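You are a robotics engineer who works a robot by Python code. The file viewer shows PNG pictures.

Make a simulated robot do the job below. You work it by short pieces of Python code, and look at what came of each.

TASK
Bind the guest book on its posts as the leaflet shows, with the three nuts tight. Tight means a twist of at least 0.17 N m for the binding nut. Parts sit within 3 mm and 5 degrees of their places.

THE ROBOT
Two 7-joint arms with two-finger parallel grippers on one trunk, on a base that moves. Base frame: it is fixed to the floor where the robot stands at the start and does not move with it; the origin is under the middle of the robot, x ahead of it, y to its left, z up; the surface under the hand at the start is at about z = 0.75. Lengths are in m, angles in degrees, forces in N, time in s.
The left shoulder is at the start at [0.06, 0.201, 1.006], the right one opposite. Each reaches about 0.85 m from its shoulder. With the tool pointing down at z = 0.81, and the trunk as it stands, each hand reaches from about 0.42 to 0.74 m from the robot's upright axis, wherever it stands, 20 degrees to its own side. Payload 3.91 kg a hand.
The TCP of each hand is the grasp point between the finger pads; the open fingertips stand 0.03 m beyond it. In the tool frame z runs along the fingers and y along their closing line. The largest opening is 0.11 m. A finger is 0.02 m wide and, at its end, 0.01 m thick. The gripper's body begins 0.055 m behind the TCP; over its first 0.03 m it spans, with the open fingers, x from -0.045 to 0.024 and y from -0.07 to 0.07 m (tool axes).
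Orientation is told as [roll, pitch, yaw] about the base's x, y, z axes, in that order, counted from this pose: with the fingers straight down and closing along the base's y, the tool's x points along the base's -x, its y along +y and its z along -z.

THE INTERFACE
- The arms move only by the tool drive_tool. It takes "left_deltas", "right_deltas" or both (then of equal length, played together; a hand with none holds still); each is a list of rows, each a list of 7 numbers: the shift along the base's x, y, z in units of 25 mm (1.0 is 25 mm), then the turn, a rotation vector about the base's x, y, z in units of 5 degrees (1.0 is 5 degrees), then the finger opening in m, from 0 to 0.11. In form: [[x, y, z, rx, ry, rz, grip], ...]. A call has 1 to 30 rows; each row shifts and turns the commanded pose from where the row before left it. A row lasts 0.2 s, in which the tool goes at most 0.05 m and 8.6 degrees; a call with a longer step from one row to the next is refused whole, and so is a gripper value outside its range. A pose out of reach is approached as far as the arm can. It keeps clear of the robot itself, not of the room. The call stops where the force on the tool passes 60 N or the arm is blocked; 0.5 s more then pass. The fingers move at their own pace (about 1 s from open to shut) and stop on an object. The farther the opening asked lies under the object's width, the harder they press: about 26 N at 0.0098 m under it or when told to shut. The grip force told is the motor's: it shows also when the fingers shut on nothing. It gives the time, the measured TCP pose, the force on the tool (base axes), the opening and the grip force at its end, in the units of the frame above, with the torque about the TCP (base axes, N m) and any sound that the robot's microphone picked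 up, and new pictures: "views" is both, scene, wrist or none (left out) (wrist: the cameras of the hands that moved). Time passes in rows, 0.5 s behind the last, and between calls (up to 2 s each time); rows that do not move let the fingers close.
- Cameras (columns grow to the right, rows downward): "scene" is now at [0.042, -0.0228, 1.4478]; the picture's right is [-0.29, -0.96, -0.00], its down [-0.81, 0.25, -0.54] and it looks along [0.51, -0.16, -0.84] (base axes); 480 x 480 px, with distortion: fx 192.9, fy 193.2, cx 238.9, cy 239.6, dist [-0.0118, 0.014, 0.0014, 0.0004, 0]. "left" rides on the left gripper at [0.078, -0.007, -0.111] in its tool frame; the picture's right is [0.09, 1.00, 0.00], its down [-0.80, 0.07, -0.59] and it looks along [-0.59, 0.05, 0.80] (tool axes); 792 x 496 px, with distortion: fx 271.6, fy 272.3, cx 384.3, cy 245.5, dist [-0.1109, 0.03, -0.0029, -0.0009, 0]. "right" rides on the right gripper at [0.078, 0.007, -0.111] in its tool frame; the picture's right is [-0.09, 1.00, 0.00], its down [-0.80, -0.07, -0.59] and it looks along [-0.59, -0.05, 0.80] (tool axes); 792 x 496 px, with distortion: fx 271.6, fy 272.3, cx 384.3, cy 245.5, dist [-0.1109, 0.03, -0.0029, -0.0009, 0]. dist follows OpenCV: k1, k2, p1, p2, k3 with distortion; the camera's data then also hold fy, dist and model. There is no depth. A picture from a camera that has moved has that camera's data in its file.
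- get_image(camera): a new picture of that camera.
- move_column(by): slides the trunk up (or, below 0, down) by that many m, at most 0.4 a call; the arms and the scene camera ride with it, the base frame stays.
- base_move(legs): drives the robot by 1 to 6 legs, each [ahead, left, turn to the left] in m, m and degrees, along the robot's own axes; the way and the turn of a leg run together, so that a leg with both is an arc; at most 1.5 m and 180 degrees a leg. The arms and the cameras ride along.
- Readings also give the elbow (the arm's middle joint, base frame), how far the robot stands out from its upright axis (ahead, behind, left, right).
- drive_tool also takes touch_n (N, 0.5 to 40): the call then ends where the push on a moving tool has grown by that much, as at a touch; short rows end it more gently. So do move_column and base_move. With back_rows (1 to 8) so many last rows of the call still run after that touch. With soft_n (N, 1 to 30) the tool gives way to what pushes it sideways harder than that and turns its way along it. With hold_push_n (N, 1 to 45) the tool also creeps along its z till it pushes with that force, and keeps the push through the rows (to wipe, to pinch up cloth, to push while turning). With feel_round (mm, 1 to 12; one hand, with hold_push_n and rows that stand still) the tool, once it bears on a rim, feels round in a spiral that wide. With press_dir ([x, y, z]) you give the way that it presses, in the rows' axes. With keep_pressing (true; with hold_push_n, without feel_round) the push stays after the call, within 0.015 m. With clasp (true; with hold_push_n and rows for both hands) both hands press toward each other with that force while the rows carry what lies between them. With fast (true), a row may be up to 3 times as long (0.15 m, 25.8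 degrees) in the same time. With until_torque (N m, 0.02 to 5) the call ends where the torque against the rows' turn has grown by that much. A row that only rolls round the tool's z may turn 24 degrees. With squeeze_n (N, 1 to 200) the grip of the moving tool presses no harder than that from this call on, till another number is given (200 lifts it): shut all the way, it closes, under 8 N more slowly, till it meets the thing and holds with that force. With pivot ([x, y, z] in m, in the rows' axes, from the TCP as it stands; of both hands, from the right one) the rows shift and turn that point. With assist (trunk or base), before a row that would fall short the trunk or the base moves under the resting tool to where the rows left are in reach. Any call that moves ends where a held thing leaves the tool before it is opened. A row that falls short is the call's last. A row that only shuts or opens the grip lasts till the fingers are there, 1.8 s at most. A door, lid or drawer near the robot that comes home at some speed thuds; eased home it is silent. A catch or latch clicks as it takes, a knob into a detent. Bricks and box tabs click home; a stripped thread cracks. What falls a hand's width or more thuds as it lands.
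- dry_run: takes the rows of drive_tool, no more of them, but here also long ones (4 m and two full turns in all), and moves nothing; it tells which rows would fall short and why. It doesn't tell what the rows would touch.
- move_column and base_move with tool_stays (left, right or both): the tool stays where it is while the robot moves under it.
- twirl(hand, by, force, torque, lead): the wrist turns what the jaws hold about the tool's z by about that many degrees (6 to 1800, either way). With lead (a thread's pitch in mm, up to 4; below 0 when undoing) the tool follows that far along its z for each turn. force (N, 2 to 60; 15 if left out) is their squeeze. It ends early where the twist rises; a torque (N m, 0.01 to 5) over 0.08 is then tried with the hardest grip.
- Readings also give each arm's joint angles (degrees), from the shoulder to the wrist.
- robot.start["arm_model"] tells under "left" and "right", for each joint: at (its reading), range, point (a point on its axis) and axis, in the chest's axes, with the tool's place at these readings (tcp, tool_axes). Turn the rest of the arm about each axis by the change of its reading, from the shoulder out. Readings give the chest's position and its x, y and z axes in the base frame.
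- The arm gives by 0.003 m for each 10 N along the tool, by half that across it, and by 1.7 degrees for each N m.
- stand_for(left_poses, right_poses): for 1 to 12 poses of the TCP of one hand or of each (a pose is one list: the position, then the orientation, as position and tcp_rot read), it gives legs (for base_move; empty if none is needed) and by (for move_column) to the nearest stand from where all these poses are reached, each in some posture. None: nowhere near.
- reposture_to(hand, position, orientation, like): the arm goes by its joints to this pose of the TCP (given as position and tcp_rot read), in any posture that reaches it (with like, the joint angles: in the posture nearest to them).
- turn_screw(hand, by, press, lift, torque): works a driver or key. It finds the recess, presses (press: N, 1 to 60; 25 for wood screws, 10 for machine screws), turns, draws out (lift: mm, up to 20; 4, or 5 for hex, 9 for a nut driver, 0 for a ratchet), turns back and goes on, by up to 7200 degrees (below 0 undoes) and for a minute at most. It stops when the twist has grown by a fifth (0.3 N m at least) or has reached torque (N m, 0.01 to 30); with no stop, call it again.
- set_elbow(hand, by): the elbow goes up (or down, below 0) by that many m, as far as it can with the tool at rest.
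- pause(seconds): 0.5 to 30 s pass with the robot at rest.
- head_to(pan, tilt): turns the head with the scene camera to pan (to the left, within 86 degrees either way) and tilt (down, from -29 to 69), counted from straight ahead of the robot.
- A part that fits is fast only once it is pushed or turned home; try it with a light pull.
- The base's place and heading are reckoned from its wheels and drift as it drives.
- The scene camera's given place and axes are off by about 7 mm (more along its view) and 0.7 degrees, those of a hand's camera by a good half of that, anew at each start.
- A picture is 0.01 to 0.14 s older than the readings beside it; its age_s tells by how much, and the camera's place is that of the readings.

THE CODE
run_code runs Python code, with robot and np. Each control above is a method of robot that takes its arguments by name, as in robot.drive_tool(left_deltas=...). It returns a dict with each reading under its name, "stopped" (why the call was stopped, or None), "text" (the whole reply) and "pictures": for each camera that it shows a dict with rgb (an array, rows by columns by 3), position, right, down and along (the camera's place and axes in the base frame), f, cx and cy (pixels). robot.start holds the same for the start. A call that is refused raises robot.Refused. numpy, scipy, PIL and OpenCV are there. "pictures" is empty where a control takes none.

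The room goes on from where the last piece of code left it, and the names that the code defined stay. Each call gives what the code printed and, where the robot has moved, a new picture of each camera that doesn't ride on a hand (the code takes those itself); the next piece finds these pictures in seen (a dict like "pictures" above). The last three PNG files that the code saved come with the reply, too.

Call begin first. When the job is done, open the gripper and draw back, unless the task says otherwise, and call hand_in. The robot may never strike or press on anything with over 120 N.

Request:
begin()

```text
The code runs in /workdir/runs/start0.
clock: 0.0
left_position: [0.3742, -0.0512, 1.0671]
left_tcp_rot: [0.1, 0.1, 0.1]
left_ft_force: [-0.2, 0.1, -0.8]
left_torque: [0.0, 0.0, -0.04]
left_finger_gap: 0.1101
left_grip_force: 0.1
left_joint angles: [-51.8, 30.2, -7.9, 84.3, -10.4, 80.2, 47.5]
left_elbow: [0.1647, 0.1784, 1.328]
right_position: [0.2906, -0.3391, 1.0054]
right_tcp_rot: [0.0, 0.1, 0.0]
right_ft_force: [0.0, -0.2, 0.3]
right_torque: [-0.02, 0.02, -0.01]
right_finger_gap: 0.11
right_grip_force: 0.1
right_joint angles: [18.7, -10.4, 4.1, 117.7, -20.1, 68.7, -7.9]
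right_elbow: [0.002, -0.2941, 1.3253]
trunk travel left (down, up): [-0.45, 0.14]
robot x, y, heading: [-0.0007, 0.0018, 0.1]
stands out: [0.427, 0.287, 0.298, 0.408]
chest position: [0.0017, -0.0002, 1.0065]
chest axes: [[1.0, 0.0, -0.001], [0.0, 1.0, 0.0009], [0.001, -0.0009, 1.0]]
head pan, tilt: [-17.0, 57.6]
at 0 s; pictures: scene
```

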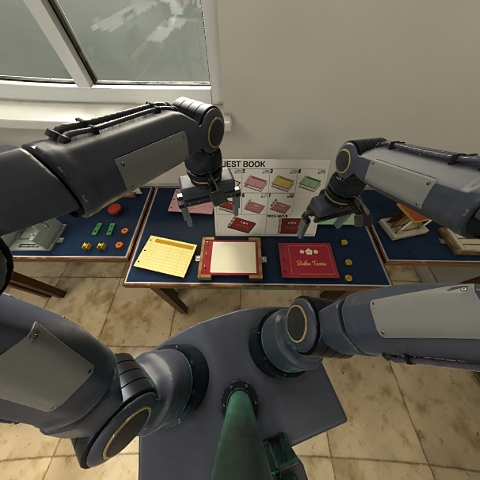

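```python
from PIL import Image
import cv2, os
print(robot.start.keys())
print(robot.start['text'])
def save(p,name,scale=1):
    im=Image.fromarray(np.asarray(p['rgb']).astype(np.uint8))
    if scale!=1: im=im.resize((int(im.width*scale),int(im.height*scale)),Image.LANCZOS)
    im.save(name)
P={}
for c in ['scene','left','right']:
    r=robot.get_image(camera=c)
    p=r['pictures'][c]; P[c]=p
    print({k:v for k,v in p.items() if k!='rgb'})
    save(p,c+'.png',2 if c!='scene' else 3)
print(robot.start['arm_model'])
```

```text
dict_keys(['stopped', 'text', 'clock', 'left_position', 'left_tcp_rot', 'left_ft_force', 'left_torque', 'left_finger_gap', 'left_grip_force', 'left_joint angles', 'left_elbow', 'right_position', 'right_tcp_rot', 'right_ft_force', 'right_torque', 'right_finger_gap', 'right_grip_force', 'right_joint angles', 'right_elbow', 'trunk travel left (down, up)', 'robot x, y, heading', 'stands out', 'chest position', 'chest axes', 'head pan, tilt', 'pictures', 'arm_model'])
clock: 0.0
left_position: [0.3742, -0.0512, 1.0671]
left_tcp_rot: [0.1, 0.1, 0.1]
left_ft_force: [-0.2, 0.1, -0.8]
left_torque: [0.0, 0.0, -0.04]
left_finger_gap: 0.1101
left_grip_force: 0.1
left_joint angles: [-51.8, 30.2, -7.9, 84.3, -10.4, 80.2, 47.5]
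left_elbow: [0.1647, 0.1784, 1.328]
right_position: [0.2906, -0.3391, 1.0054]
right_tcp_rot: [0.0, 0.1, 0.0]
right_ft_force: [0.0, -0.2, 0.3]
right_torque: [-0.02, 0.02, -0.01]
right_finger_gap: 0.11
right_grip_force: 0.1
right_joint angles: [18.7, -10.4, 4.1, 117.7, -20.1, 68.7, -7.9]
right_elbow: [0.002, -0.2941, 1.3253]
trunk travel left (down, up): [-0.45, 0.14]
robot x, y, heading: [-0.0007, 0.0018, 0.1]
stands out: [0.427, 0.287, 0.298, 0.408]
chest position: [0.0017, -0.0002, 1.0065]
chest axes: [[1.0, 0.0, -0.001], [0.0, 1.0, 0.0009], [0.001, -0.0009, 1.0]]
head pan, tilt: [-17.0, 57.6]
{'position': array([ 0.042 , -0.0228,  1.4478]), 'right': array([-2.921e-01, -9.564e-01, -5.000e-04]), 'down': array([-0.8077,  0.2469, -0.5354]), 'along': array([ 0.5122, -0.156 , -0.8446]), 'f': 192.9, 'cx': 238.9, 'cy': 239.6, 'fy': 193.2, 'dist': array([-0.0118,  0.014 ,  0.0014,  0.0004,  0.    ]), 'model': 'radial', 'age_s': 0.048}
{'position': array([ 0.2964, -0.0592,  1.1784]), 'right': array([-8.95e-02,  9.96e-01,  5.00e-04]), 'down': array([0.8013, 0.0717, 0.5939]), 'along': array([ 0.5915,  0.0535, -0.8045]), 'f': 271.6, 'cx': 384.3, 'cy': 245.5, 'fy': 272.3, 'dist': array([-0.1109,  0.03  , -0.0029, -0.0009,  0.    ]), 'model': 'radial', 'age_s': 0.027}
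{'position': array([ 0.2146, -0.3301,  1.1167]), 'right': array([8.89e-02, 9.96e-01, 6.00e-04]), 'down': array([ 0.8012, -0.0719,  0.594 ]), 'along': array([ 0.5917, -0.0523, -0.8045]), 'f': 271.6, 'cx': 384.3, 'cy': 245.5, 'fy': 272.3, 'dist': array([-0.1109,  0.03  , -0.0029, -0.0009,  0.    ]), 'model': 'radial', 'age_s': 0.027}
{'left': {'at': [-51.8, 30.19, -7.91, 84.25, -10.35, 80.21, 47.52], 'range': [[-129.0, 129.0], [-84.0, 118.0], [-147.0, 147.0], [2.0, 152.0], [-164.0, 164.0], [-115.0, 115.0], [-172.0, 172.0]], 'point': [[0.0591, 0.1469, -0.151], [0.0589, 0.2023, 0.0001], [0.0904, 0.1948, 0.0962], [0.1637, 0.1773, 0.3205], [0.2302, 0.1047, 0.3036], [0.3715, -0.0495, 0.2678], [0.3715, -0.0496, 0.1978]], 'axis': [[-0.001, 0.3437, 0.9391], [0.786, 0.5808, -0.2117], [-0.31, 0.074, -0.9479], [0.7049, 0.6869, -0.1769], [-0.6658, 0.7268, 0.1689], [0.7374, 0.6755, 0.0002], [-0.001, 0.0008, 1.0]], 'slides': [False, False, False, False, False, False, False], 'tcp': [0.3717, -0.0497, 0.0628], 'tool_axes': [[-1.0, -0.0001, -0.001], [-0.0001, 1.0, -0.0008], [0.001, -0.0008, -1.0]]}, 'right': {'at': [18.72, -10.41, 4.15, 117.71, -20.06, 68.67, -7.9], 'range': [[-129.0, 129.0], [-84.0, 118.0], [-147.0, 147.0], [2.0, 152.0], [-164.0, 164.0], [-115.0, 115.0], [-172.0, 172.0]], 'point': [[0.0591, -0.1455, -0.1508], [0.0589, -0.2005, 0.0005], [0.0415, -0.2291, 0.0962], [0.0008, -0.2959, 0.3195], [0.0929, -0.3087, 0.2833], [0.2888, -0.3359, 0.2063], [0.2888, -0.336, 0.1363]], 'axis': [[0.001, 0.3421, -0.9397], [0.3206, 0.89, 0.3243], [-0.1721, -0.282, 0.9439], [0.2524, 0.9136, 0.319], [0.9231, -0.1284, -0.3626], [0.1375, 0.9905, -0.0007], [0.001, -0.0008, -1.0]], 'slides': [False, False, False, False, False, False, False], 'tcp': [0.289, -0.3361, 0.0013], 'tool_axes': [[-1.0, 0.0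, -0.001], [0.0, 1.0, -0.0009], [0.001, -0.0008, -1.0]]}}
at 0 s; pictures: scene.png, left.png, right.png
```

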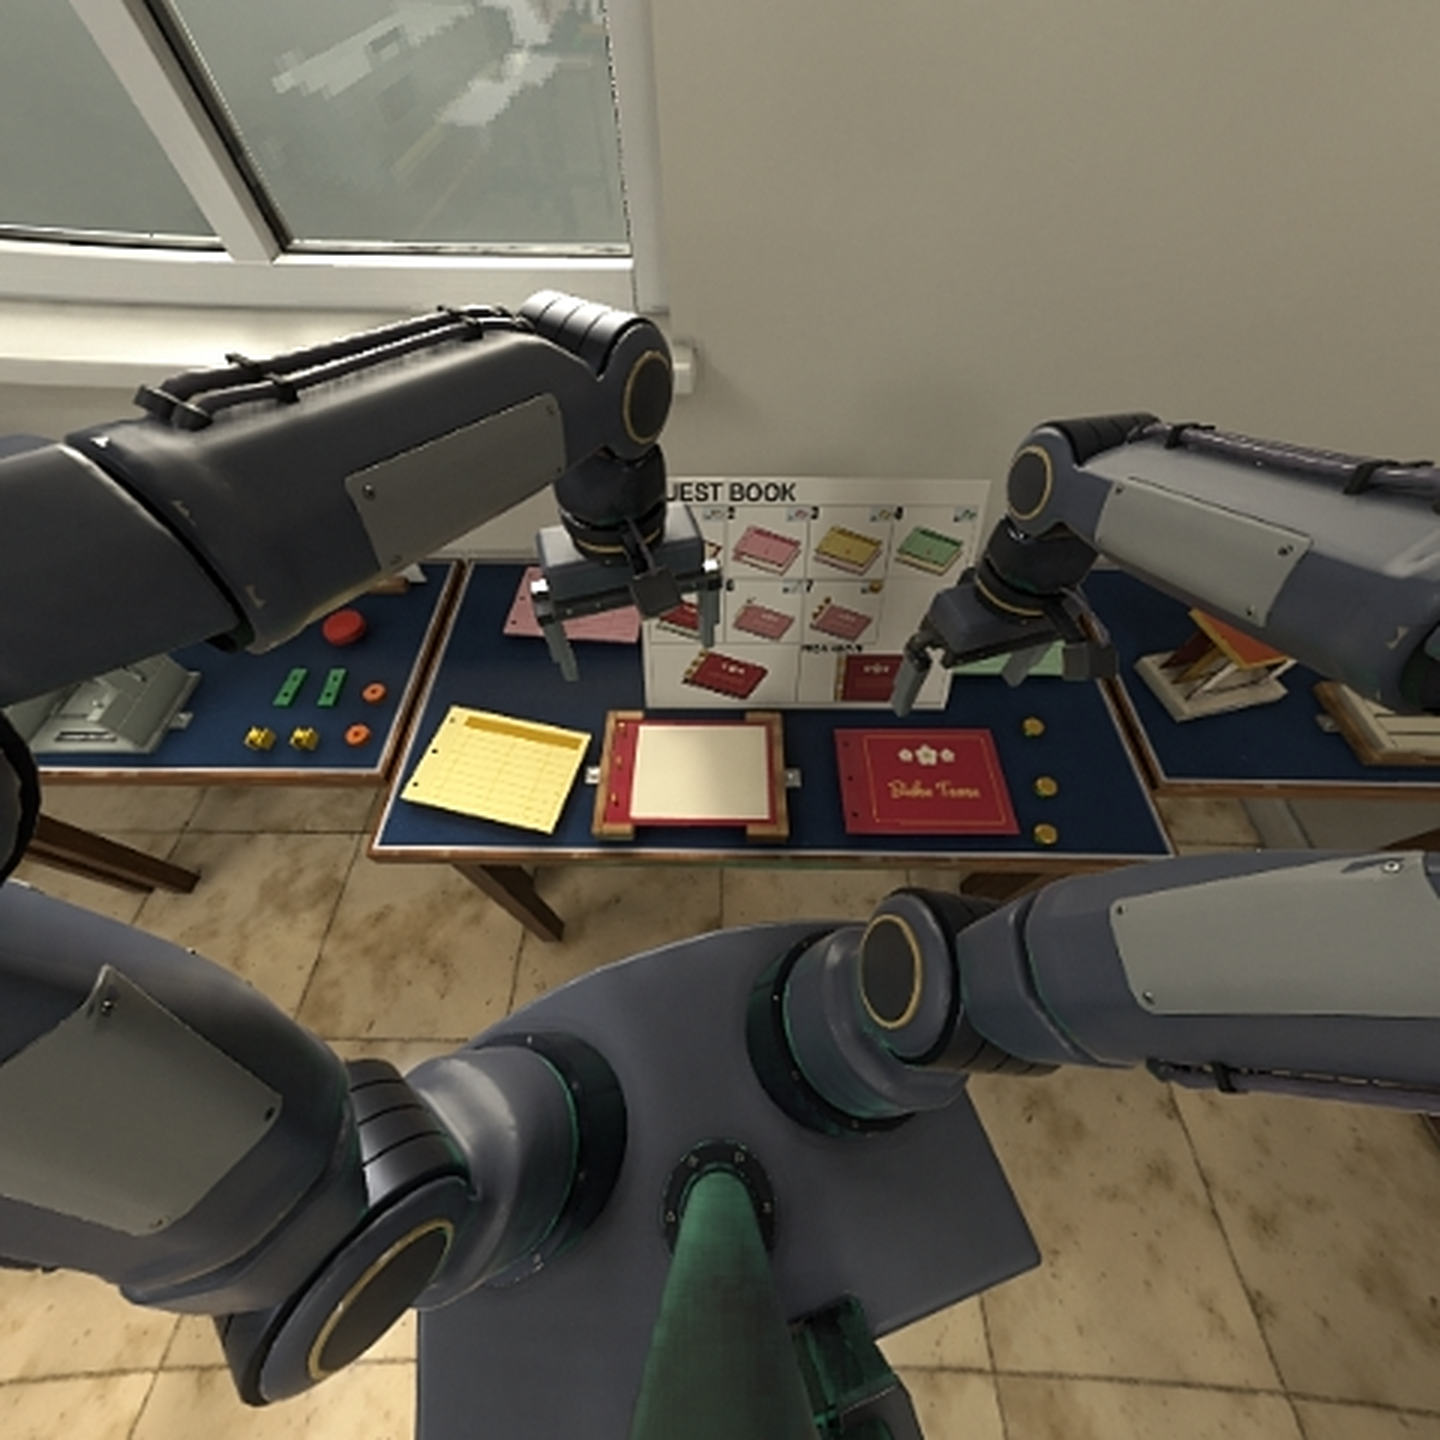

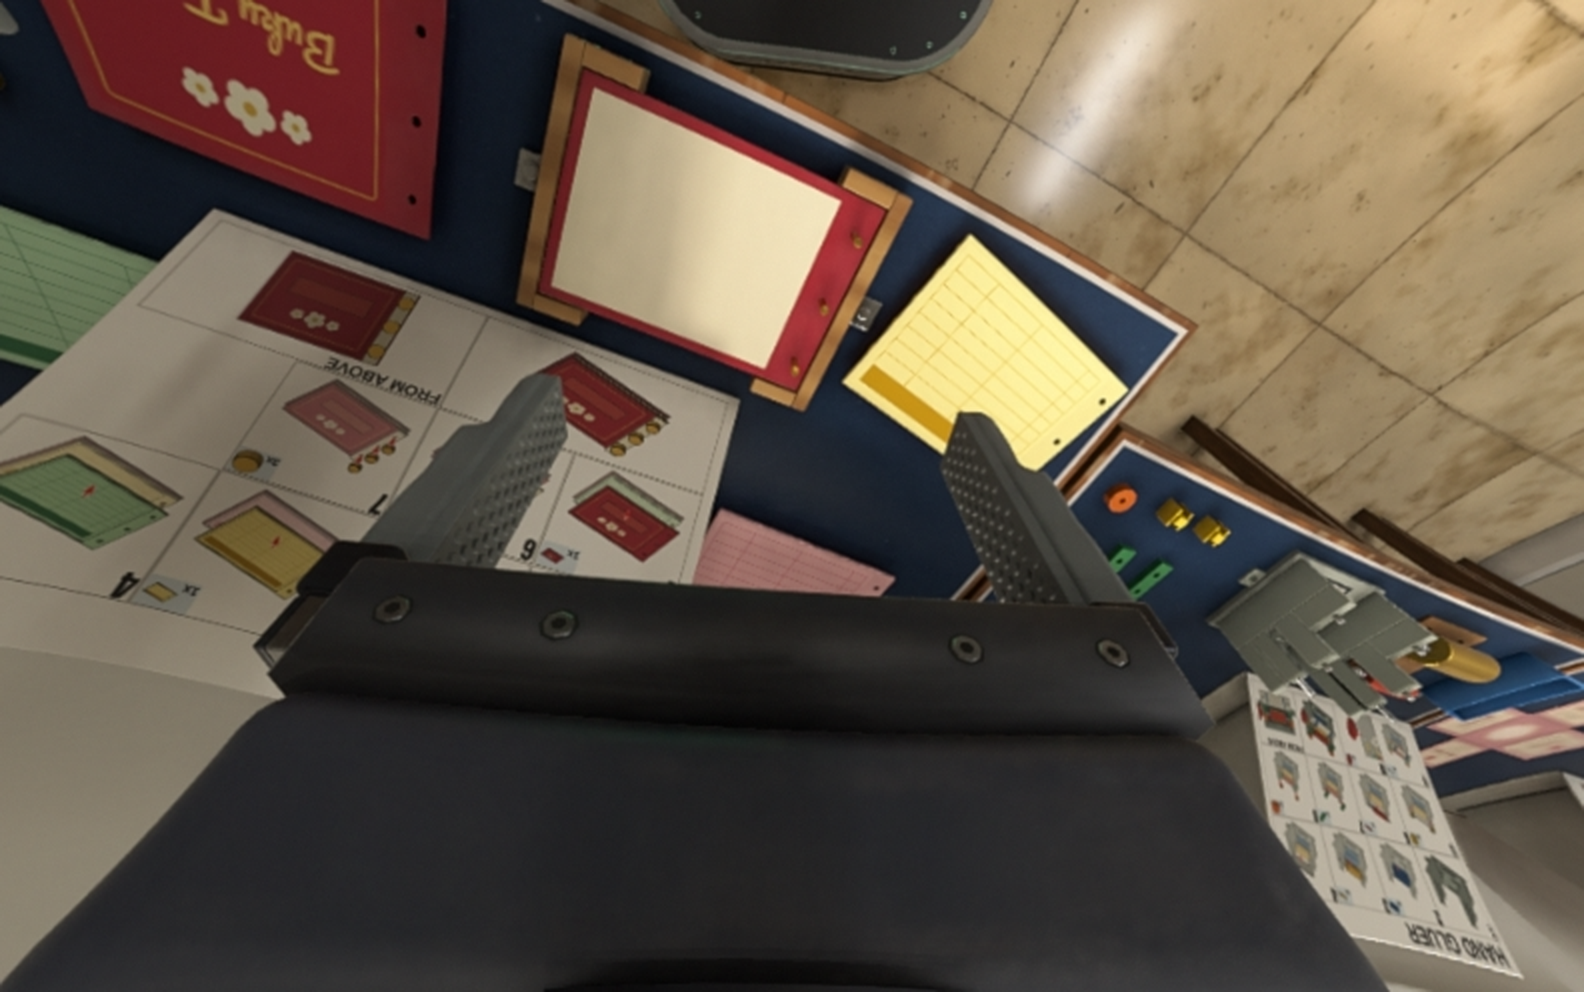

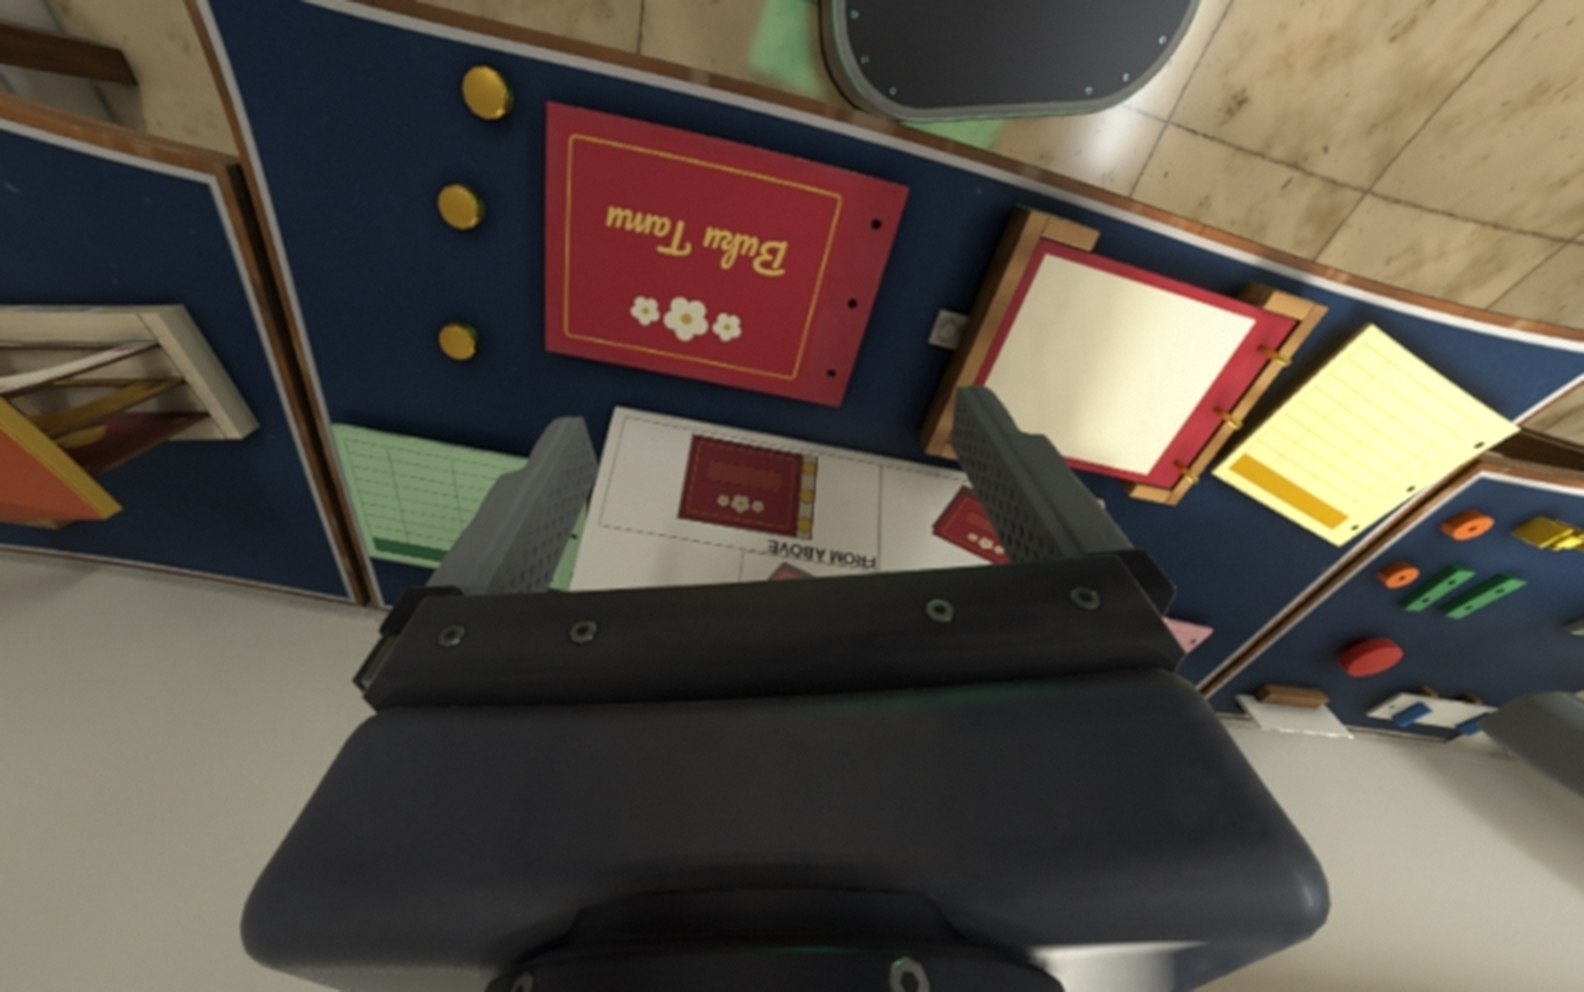

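```python
from scipy.spatial.transform import Rotation as Rot
np.set_printoptions(precision=4,suppress=True,linewidth=160)
def K(p): return np.array([[p['f'],0,p['cx']],[0,p['fy'],p['cy']],[0,0,1.]])
def camR(p):
    R=np.stack([p['right'],p['down'],p['along']],1).astype(float)
    u,s,vt=np.linalg.svd(R); return u@vt
def ray(p,u,v):
    x=cv2.undistortPointsIter(np.array([[[u,v]]],float),K(p),np.array(p['dist'],float),None,None,(cv2.TERM_CRITERIA_COUNT|cv2.TERM_CRITERIA_EPS,100,1e-10))[0,0]
    d=camR(p)@np.array([x[0],x[1],1.]); return d/np.linalg.norm(d)
def onz(p,u,v,z):
    d=ray(p,u,v); o=np.array(p['position']); return o+d*(z-o[2])/d[2]
def proj(p,X):
    X=np.atleast_2d(np.array(X,float)); Xc=(X-np.array(p['position']))@camR(p)
    uv,_=cv2.projectPoints(Xc,np.zeros(3),np.zeros(3),K(p),np.array(p['dist'],float)); return uv[:,0,:]
def tri(obs):
    A=np.zeros((3,3));b=np.zeros(3)
    for p,u,v in obs:
        d=ray(p,u,v);M=np.eye(3)-np.outer(d,d);A+=M;b+=M@np.array(p['position'])
    X=np.linalg.solve(A,b)
    return X,[float(np.linalg.norm(proj(p,X)[0]-[u,v])) for p,u,v in obs]
S,L,Rr=P['scene'],P['left'],P['right']
def T3(s=None,l=None,r=None):
    o=[]
    if s:o.append((S,s[0]/3,s[1]/3))
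    if l:o.append((L,l[0]/2,l[1]/2))
    if r:o.append((Rr,r[0]/2,r[1]/2))
    return tri(o)
print('cover far-left corner',T3((836,729),(429,238),(840,405)))
print('cover far-right',T3((990,729),(90,105),(546,350)))
print('cover near-right',T3((1018,833),None,(547,102)))
print('cover near-left',T3((846,834),None,(909,187)))
print('yellow far right',T3((591,733),(844,381),(1213,472)))
print('yellow near right',T3((552,833),(971,235),(1371,324)))
print('yellow near left',T3((401,796),(1128,389),(1518,428)))
print('leaflet bottom left',T3((648,708),(739,398)))
print('leaflet bottom right',T3((946,708),(216,210),(616,407)))
print('jig near left',T3((592,835),(911,198),(1327,308)))
print('jig near right',T3((790,835),(568,35),(1018,208)))
print('jig far right',T3((782,713),(517,301),(922,447)))
print('nut1',T3((1044,832),None,(485,92)))
print('nut2',T3((1046,786),None,(459,206)))
print('nut3',T3((1033,726),None,(457,342)))
for n,(u,v) in dict(tl=(372,853),tr=(1172,858),bl=(465,562)).items(): print(n,onz(S,u/3,v/3,0.75))
```

```text
cover far-left corner (array([ 0.3909, -0.2963,  0.7758]), [1.0476495556487264, 1.0052778243241238, 2.908200059408067])
cover far-right (array([ 0.3281, -0.4898,  0.7813]), [1.781643744029062, 2.1235213913103914, 5.226848047340652])
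cover near-right (array([ 0.1934, -0.4593,  0.7544]), [2.1289990751440646, 7.349391295278174])
cover near-left (array([ 0.2553, -0.2527,  0.7615]), [1.8277245529614183, 5.97233881652857])
yellow far right (array([0.4849, 0.0216, 0.7651]), [0.4229461686488161, 1.539479003689781, 1.6315954700941242])
yellow near right (array([0.3624, 0.0963, 0.7593]), [1.0533847216703944, 1.4517212435603137, 4.388551980360493])
yellow near left (array([0.4704, 0.279 , 0.7554]), [0.4225203028484003, 1.5019926881395937, 2.761319495565757])
leaflet bottom left (array([ 0.5216, -0.0643,  0.7349]), [0.31391811608482795, 0.7676932997186803])
leaflet bottom right (array([ 0.3812, -0.4575,  0.7697]), [1.5728871107325821, 2.12970903741859, 3.402549283740855])
jig near left (array([0.3427, 0.0463, 0.7676]), [1.5192564224345326, 2.4978780653773858, 5.848493112804803])
jig near right (array([ 0.27  , -0.1852,  0.7666]), [1.0089439929281379, 2.6371283750341536, 5.650217822773699])
jig far right (array([ 0.4325, -0.2358,  0.7779]), [0.31046915722308344, 0.03686523708035217, 0.8396092002697413])
nut1 (array([ 0.185 , -0.4963,  0.7475]), [1.8203515542622442, 6.308327616692675])
nut2 (array([ 0.241 , -0.5357,  0.7477]), [2.01419836198788, 6.428575403017347])
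nut3 (array([ 0.3165, -0.5502,  0.78  ]), [1.7925907319181225, 5.577334620781332])
tl [0.4021 0.3176 0.75  ]
tr [ 0.1059 -0.6318  0.75  ]
bl [0.8999 0.1712 0.75  ]
at 0 s; pictures: none, as the robot has not moved
```

```python
R0=np.diag([-1.,1,-1])
ST=dict(robot.start)
def upd(r):
    for k,v in r.items():
        if k not in('pictures','text'): ST[k]=v
    return r
def rpy2R(a): return Rot.from_euler('xyz',a,degrees=True).as_matrix()@R0
def R2rpy(R): return Rot.from_matrix(R@R0.T).as_euler('xyz',degrees=True)
def pose(h): return np.array(ST[h+'_position'],float),rpy2R(ST[h+'_tcp_rot'])
GR={'left':0.11,'right':0.11}
def mkrows(p0,Ra,p1,Rb,g,step=0.03,astep=7.0,nmin=1):
    dp=np.array(p1)-p0; rv=Rot.from_matrix(Rb@Ra.T).as_rotvec(degrees=True)
    n=int(max(nmin,np.ceil(np.linalg.norm(dp)/step),np.ceil(np.linalg.norm(rv)/astep)))
    return [list(map(float,list(dp/n/0.025)+list(rv/n/5)+[g])) for _ in range(n)]
def brief(r,h):
    print(h,'t',r.get('clock'),'p',r[h+'_position'],'rot',r[h+'_tcp_rot'],'F',r[h+'_ft_force'],'T',r[h+'_torque'],'gap',r[h+'_finger_gap'],'gf',r[h+'_grip_force'],'stopped:',r['stopped'])
    extra=[l for l in r['text'].split('\n') if not l.startswith(('clock','left_','right_','trunk travel','robot x','stands out','chest','head pan'))]
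    if any(e.strip() for e in extra): print('   >>',' | '.join(extra))
def drive(h,rows,quiet=False,**kw):
    r=None
    for i in range(0,len(rows),30):
        r=upd(robot.drive_tool(**{h+'_deltas':rows[i:i+30]},**kw))
        GR[h]=rows[i:i+30][-1][6]
        if r['stopped']: break
    if not quiet or r['stopped']: brief(r,h)
    return r
def goto(h,p=None,R=None,g=None,step=0.03,astep=7.0,nmin=1,**kw):
    p0,Ra=pose(h)
    if p is None:p=p0
    if R is None:R=Ra
    elif np.ndim(R)==1:R=rpy2R(R)
    if g is None:g=GR[h]
    return drive(h,mkrows(p0,Ra,np.array(p,float),R,g,step,astep,nmin),**kw)
def dry(h,p,R):
    p0,Ra=pose(h)
    if np.ndim(R)==1:R=rpy2R(R)
    r=robot.dry_run(**{h+'_deltas':mkrows(p0,Ra,np.array(p,float),R,GR[h],0.05,8.5)})
    print(r['text']); return r
def shot(c,name=None,scale=2,rot=False):
    r=robot.get_image(camera=c); p=r['pictures'][c]
    if c!='scene': p['tcp']=pose(c)
    if name:
        im=Image.fromarray(np.asarray(p['rgb']).astype(np.uint8))
        im=im.resize((int(im.width*scale),int(im.height*scale)),Image.LANCZOS)
        if rot: im=im.rotate(180)
        im.save(name)
    return p
TH=-17.3
def Rz(a): return Rot.from_euler('z',a,degrees=True).as_matrix()
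def Ry(a): return Rot.from_euler('y',a,degrees=True).as_matrix()
def Rx(a): return Rot.from_euler('x',a,degrees=True).as_matrix()
def tb(u,v,z): return Rz(TH)@np.array([u,v,z])
def bt(X): return Rz(-TH)@np.array(X)
print(bt(pose('left')[0]),bt(pose('right')[0]))
print(bt([0.5216,-0.0643,0.75]),bt([0.3812,-0.4575,0.75]))
for z in (0.85,0.9,0.95,1.0): print(bt(onz(S,992/3,480/3,z)))
dry('left',tb(0.44,-0.02,1.02),Rz(TH)@Ry(-25)@R0)
```

```text
[0.3725 0.0624 1.0671] [ 0.3783 -0.2373  1.0054]
[0.5171 0.0937 0.75  ] [ 0.5    -0.3234  0.75  ]
[ 0.8983 -0.4619  0.85  ]
[ 0.8271 -0.4241  0.9   ]
[ 0.7559 -0.3862  0.95  ]
[ 0.6847 -0.3484  1.    ]
every row is in reach
at 0 s; pictures: scene
```

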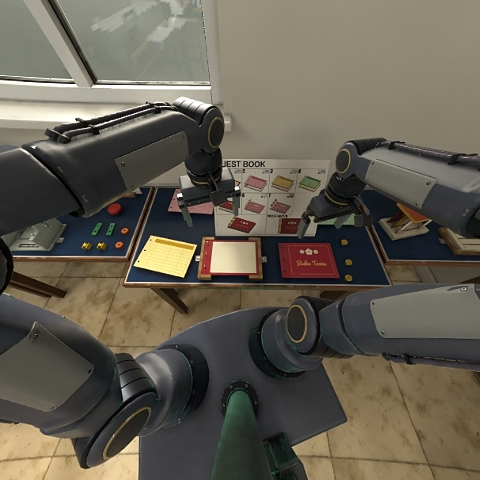

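```python
goto('right',tb(0.44,-0.25,1.02),Rz(TH)@Ry(-25)@R0)
goto('left',tb(0.44,0.0,1.02),Rz(TH)@Ry(-25)@R0)
L1=shot('left','left.png',2,True);R1=shot('right','right.png',2,True)
```

```text
right t 2.2 p [0.3469, -0.3679, 1.0208] rot [0.0, -25.1, -17.3] F [-1.1, -0.5, 0.1] T [0.0, -0.02, 0.0] gap 0.11 gf 0.0 stopped: None
   >> right joints allow a turn about the tool's z of: [240.0, -220.0]
left t 4.4 p [0.4192, -0.1313, 1.0233] rot [-0.1, -24.9, -17.5] F [0.4, -0.3, 0.3] T [0.0, 0.03, 0.03] gap 0.1101 gf 0.1 stopped: None
   >> left joints allow a turn about the tool's z of: [240.0, -160.0]
at 4 s; pictures: scene, left.png, right.png
```

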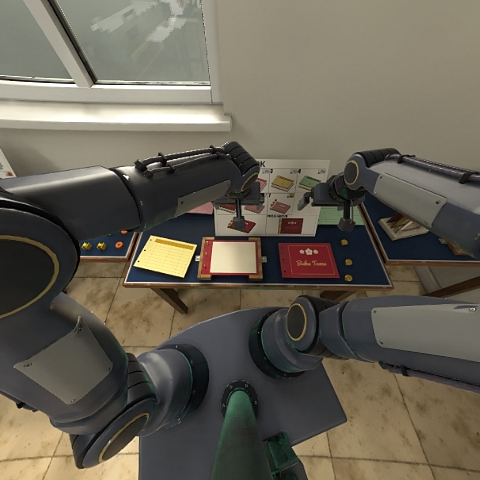

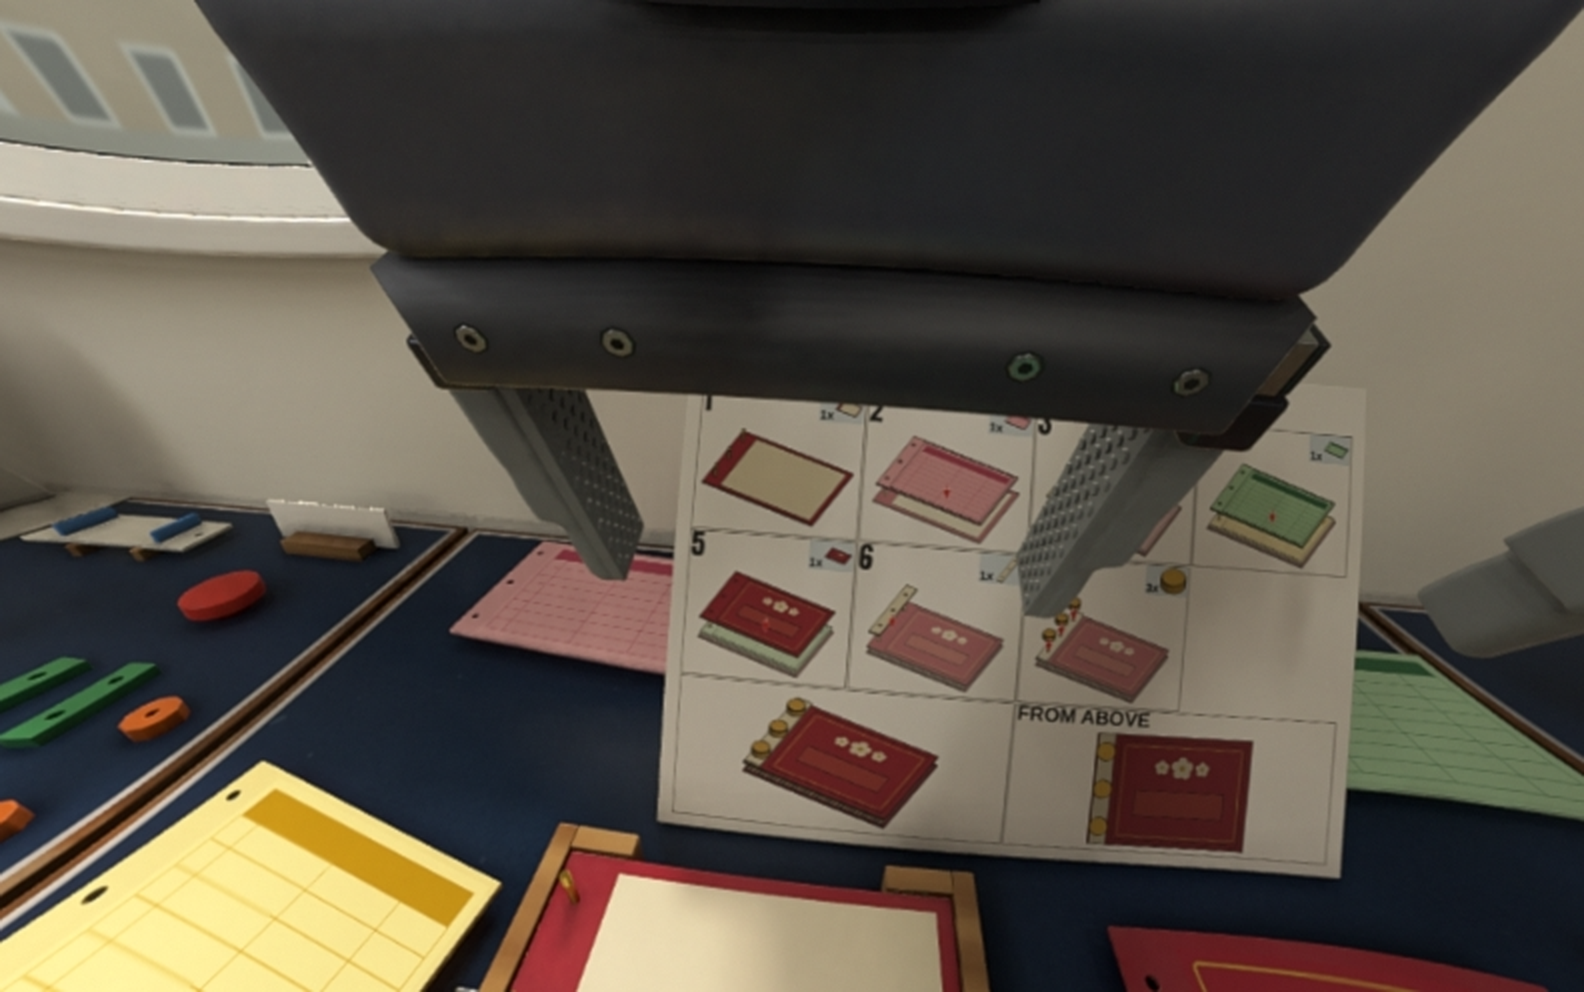

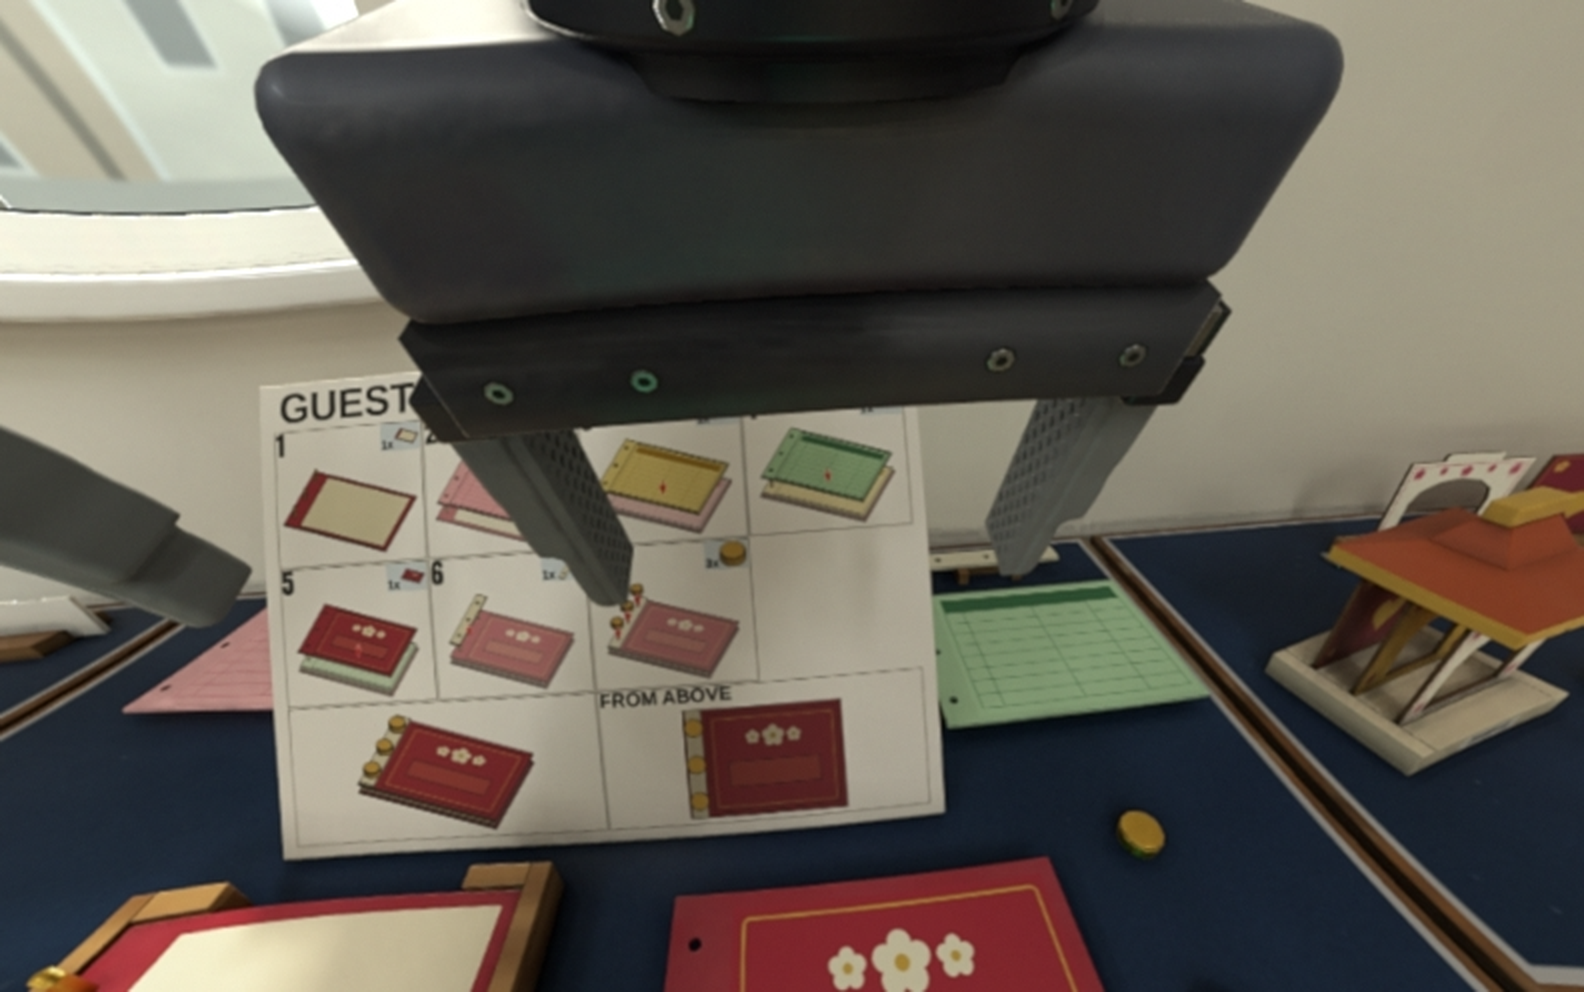

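```python
goto('left',tb(0.42,0.22,1.02),Rz(TH)@Ry(-10)@R0)
dry('right',tb(0.49,-0.12,1.05),Rz(TH)@Ry(-50)@R0)
goto('right',tb(0.49,-0.12,1.05),Rz(TH)@Ry(-50)@R0)
R2=shot('right','right.png',2,True); L2=shot('left','left.png',2,True)
im=Image.fromarray(R2['rgb']).rotate(180).crop((220,190,600,496)); im.resize((im.width*4,im.height*4),Image.LANCZOS).save('crop.png')
```

```text
left t 7.2 p [0.464, 0.0872, 1.0175] rot [0.1, -10.2, -16.9] F [0.6, -0.3, 0.1] T [-0.01, 0.02, -0.01] gap 0.1101 gf 0.1 stopped: None
   >> left joints allow a turn about the tool's z of: [200.0, -220.0]
every row is in reach
right t 9.1 p [0.4291, -0.2592, 1.0494] rot [0.5, -49.9, -17.4] F [-0.2, -0.8, -0.3] T [0.0, 0.02, 0.03] gap 0.11 gf 0.1 stopped: None
   >> right joints allow a turn about the tool's z of: [230.0, -250.0]
at 9 s; pictures: scene, right.png, left.png, crop.png
```

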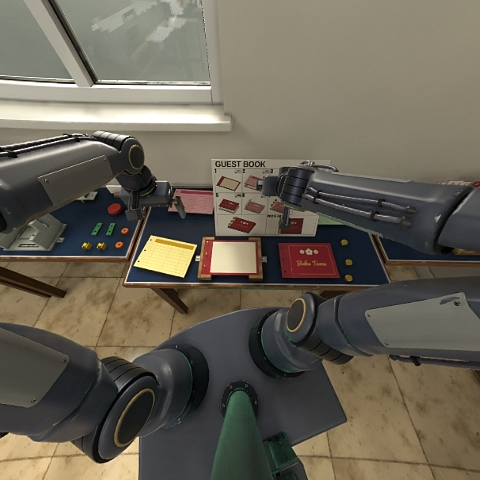

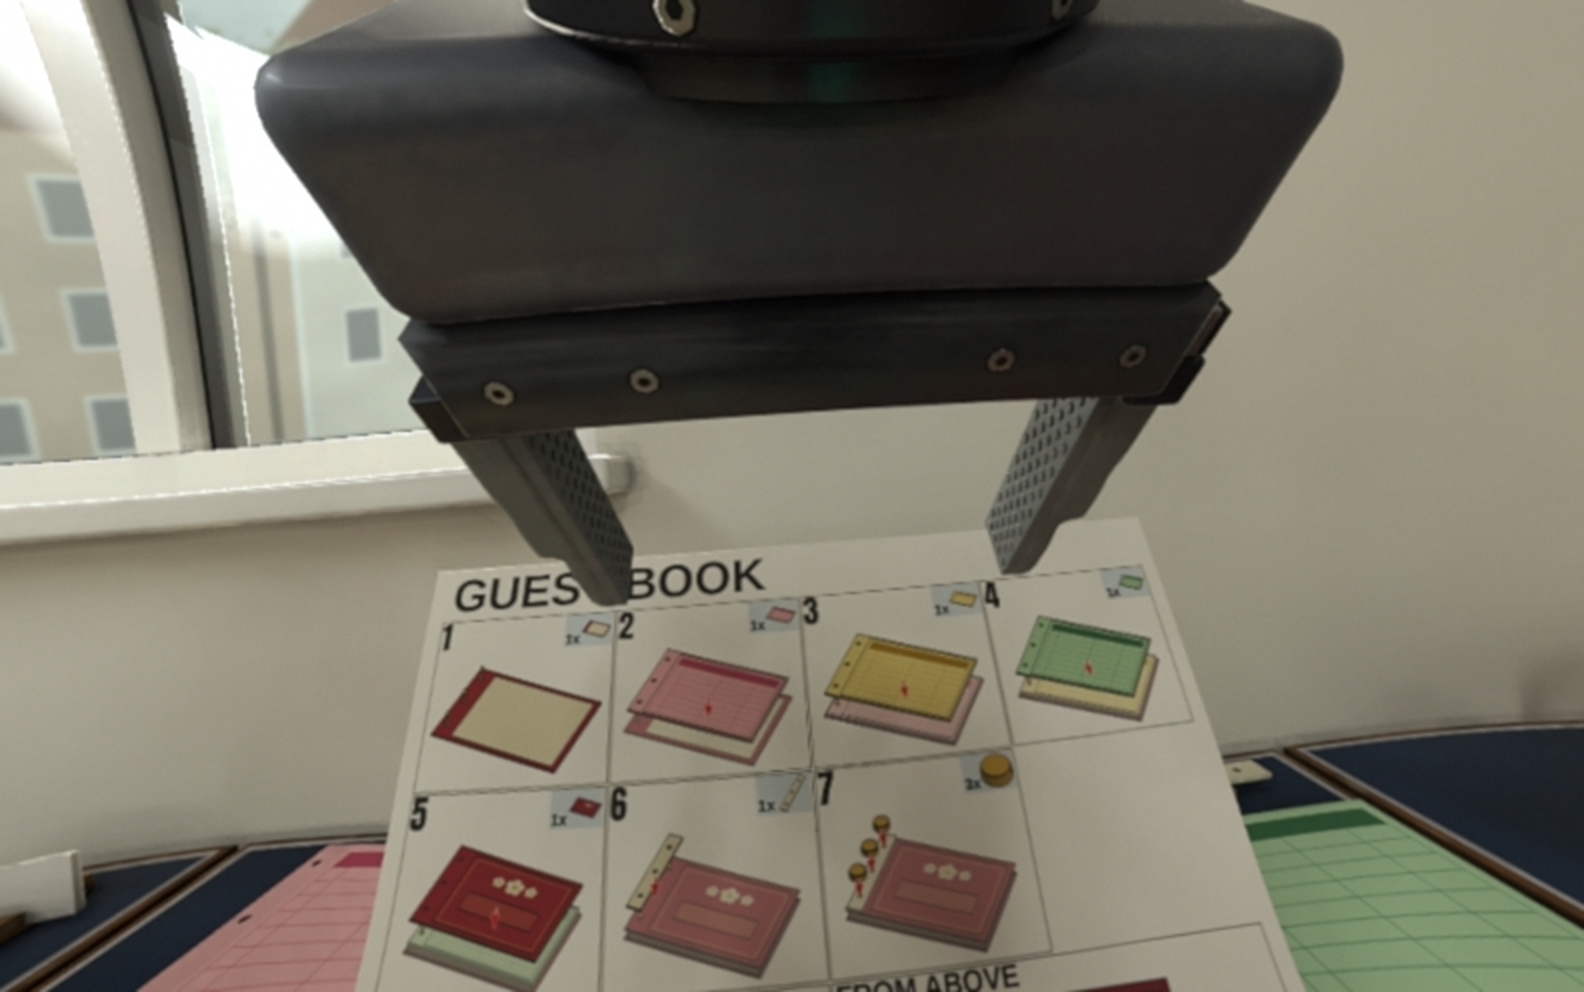

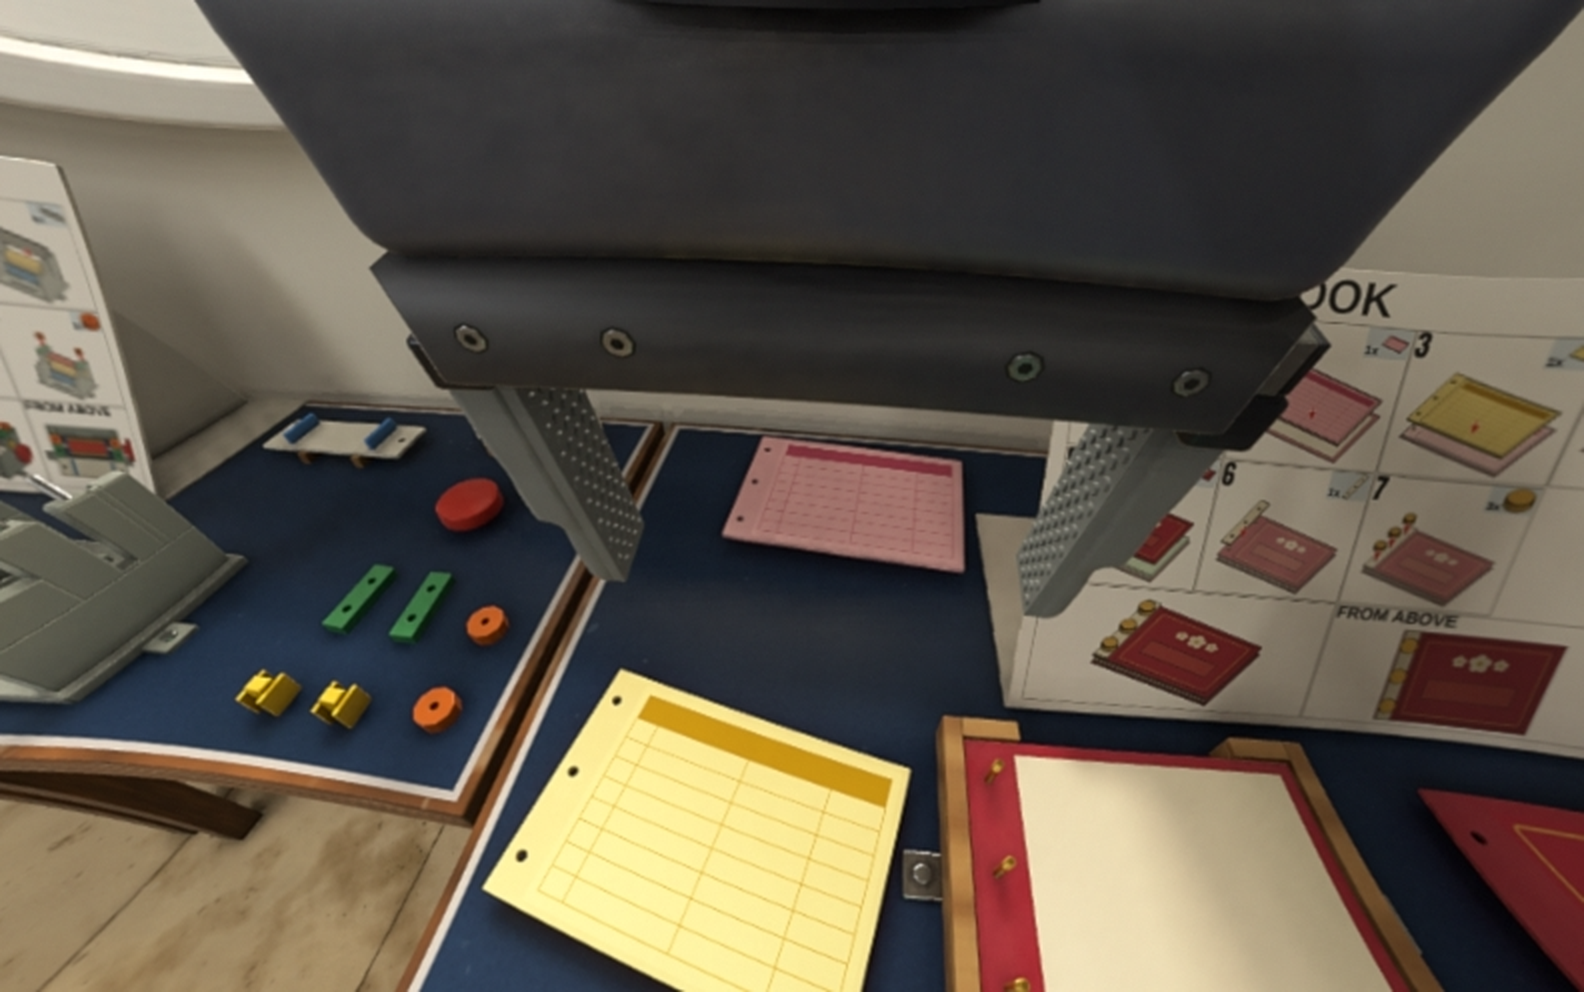

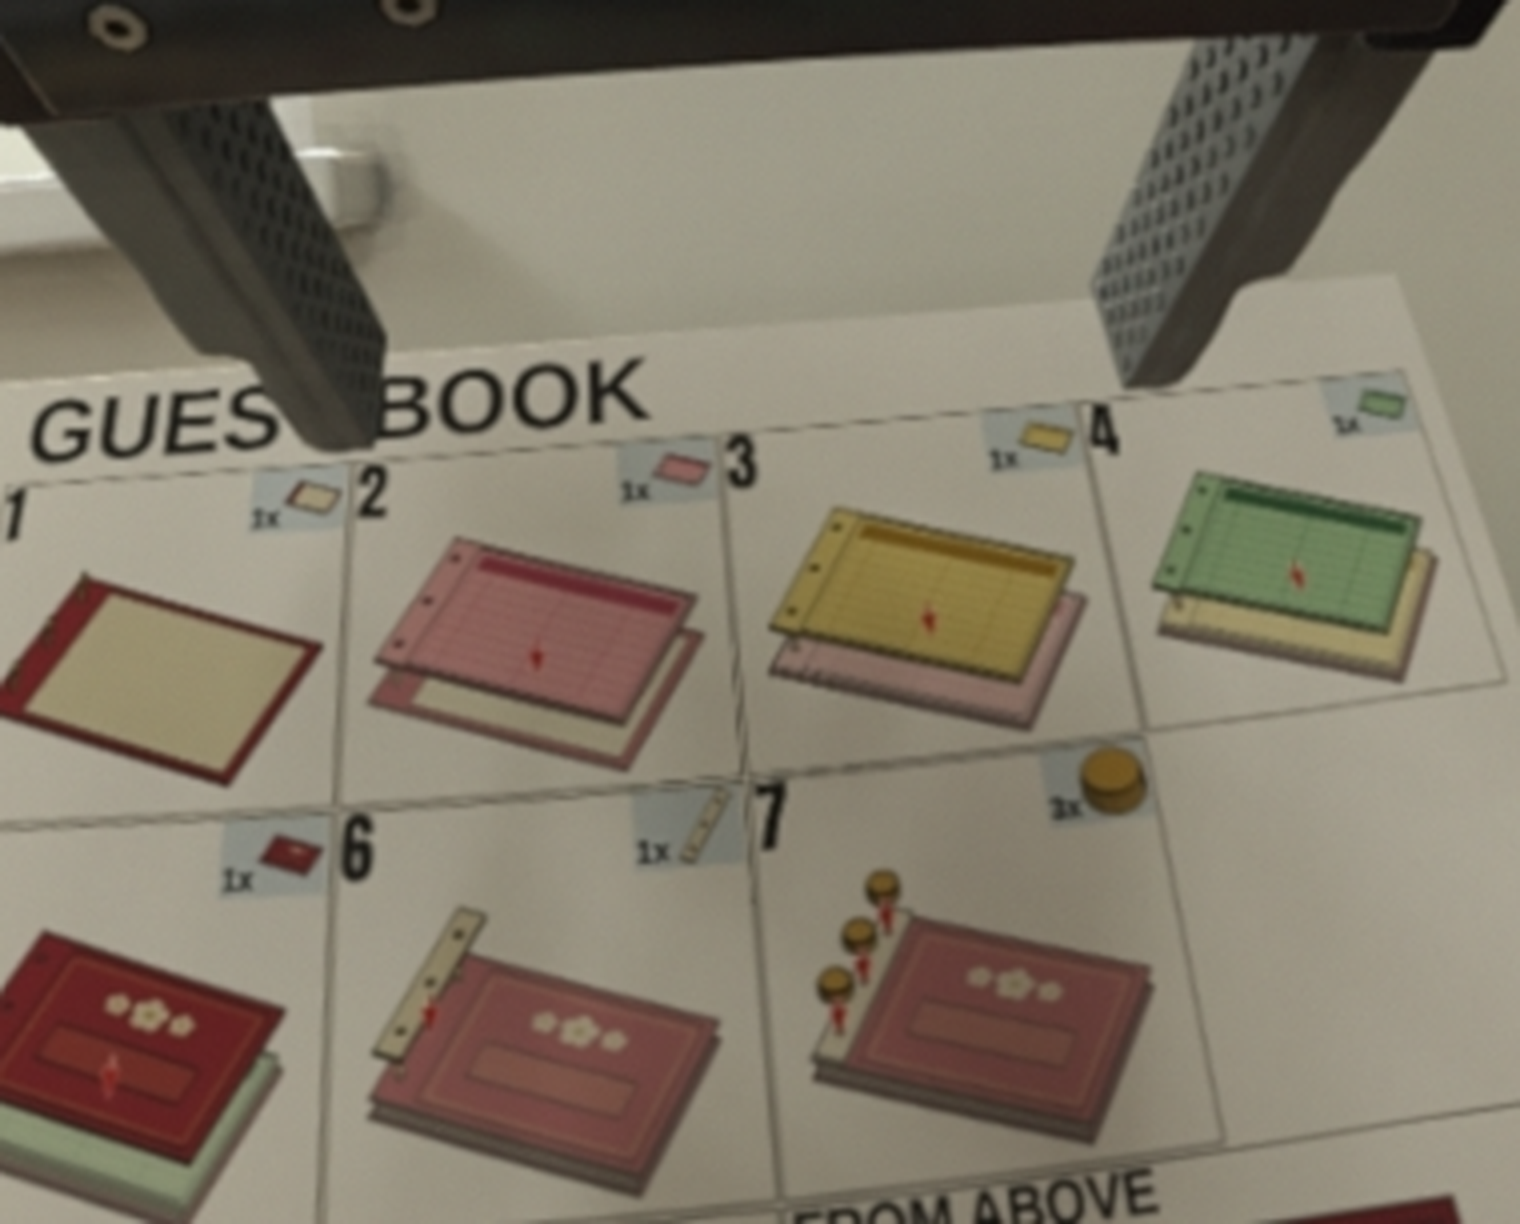

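```python
goto('right',tb(0.45,-0.30,1.05),Rz(TH)@Ry(-20)@R0)
goto('right',tb(0.60,-0.50,1.0),Rz(TH)@Ry(-5)@R0)
R3=shot('right','right.png',2,True)
for nm,(u,v) in dict(a=(767,437),b=(963,459),c=(963,572),d=(723,535),y1=(624,670),y2=(910,768),y3=(484,887)).items():
    print(nm,bt(onz(L2,791-u/2,495-v/2,0.77)))
dry('left',tb(0.40,0.25,0.88),Rz(TH)@Ry(-60)@R0)
dry('left',tb(0.60,0.25,0.86),Rz(TH)@Ry(-60)@R0)
```

```text
right t 11.1 p [0.3388, -0.4234, 1.0501] rot [-0.4, -20.2, -17.2] F [-0.2, -0.1, 0.1] T [0.03, -0.05, -0.03] gap 0.11 gf 0.1 stopped: None
   >> right joints allow a turn about the tool's z of: [190.0, -180.0]
right t 13.4 p [0.4239, -0.6547, 1.0013] rot [0.4, -5.1, -17.4] F [0.4, 1.4, -0.7] T [0.01, 0.01, 0.0] gap 0.11 gf 0.0 stopped: None
   >> right joints allow a turn about the tool's z of: [220.0, -150.0]
a [0.775  0.2989 0.77  ]
b [0.7617 0.0957 0.77  ]
c [0.6126 0.1119 0.77  ]
d [0.6323 0.315  0.77  ]
y1 [0.4981 0.3575 0.77  ]
y2 [0.4517 0.1602 0.77  ]
y3 [0.3601 0.3924 0.77  ]
every row is in reach
every row is in reach
at 13 s; pictures: scene, right.png
```

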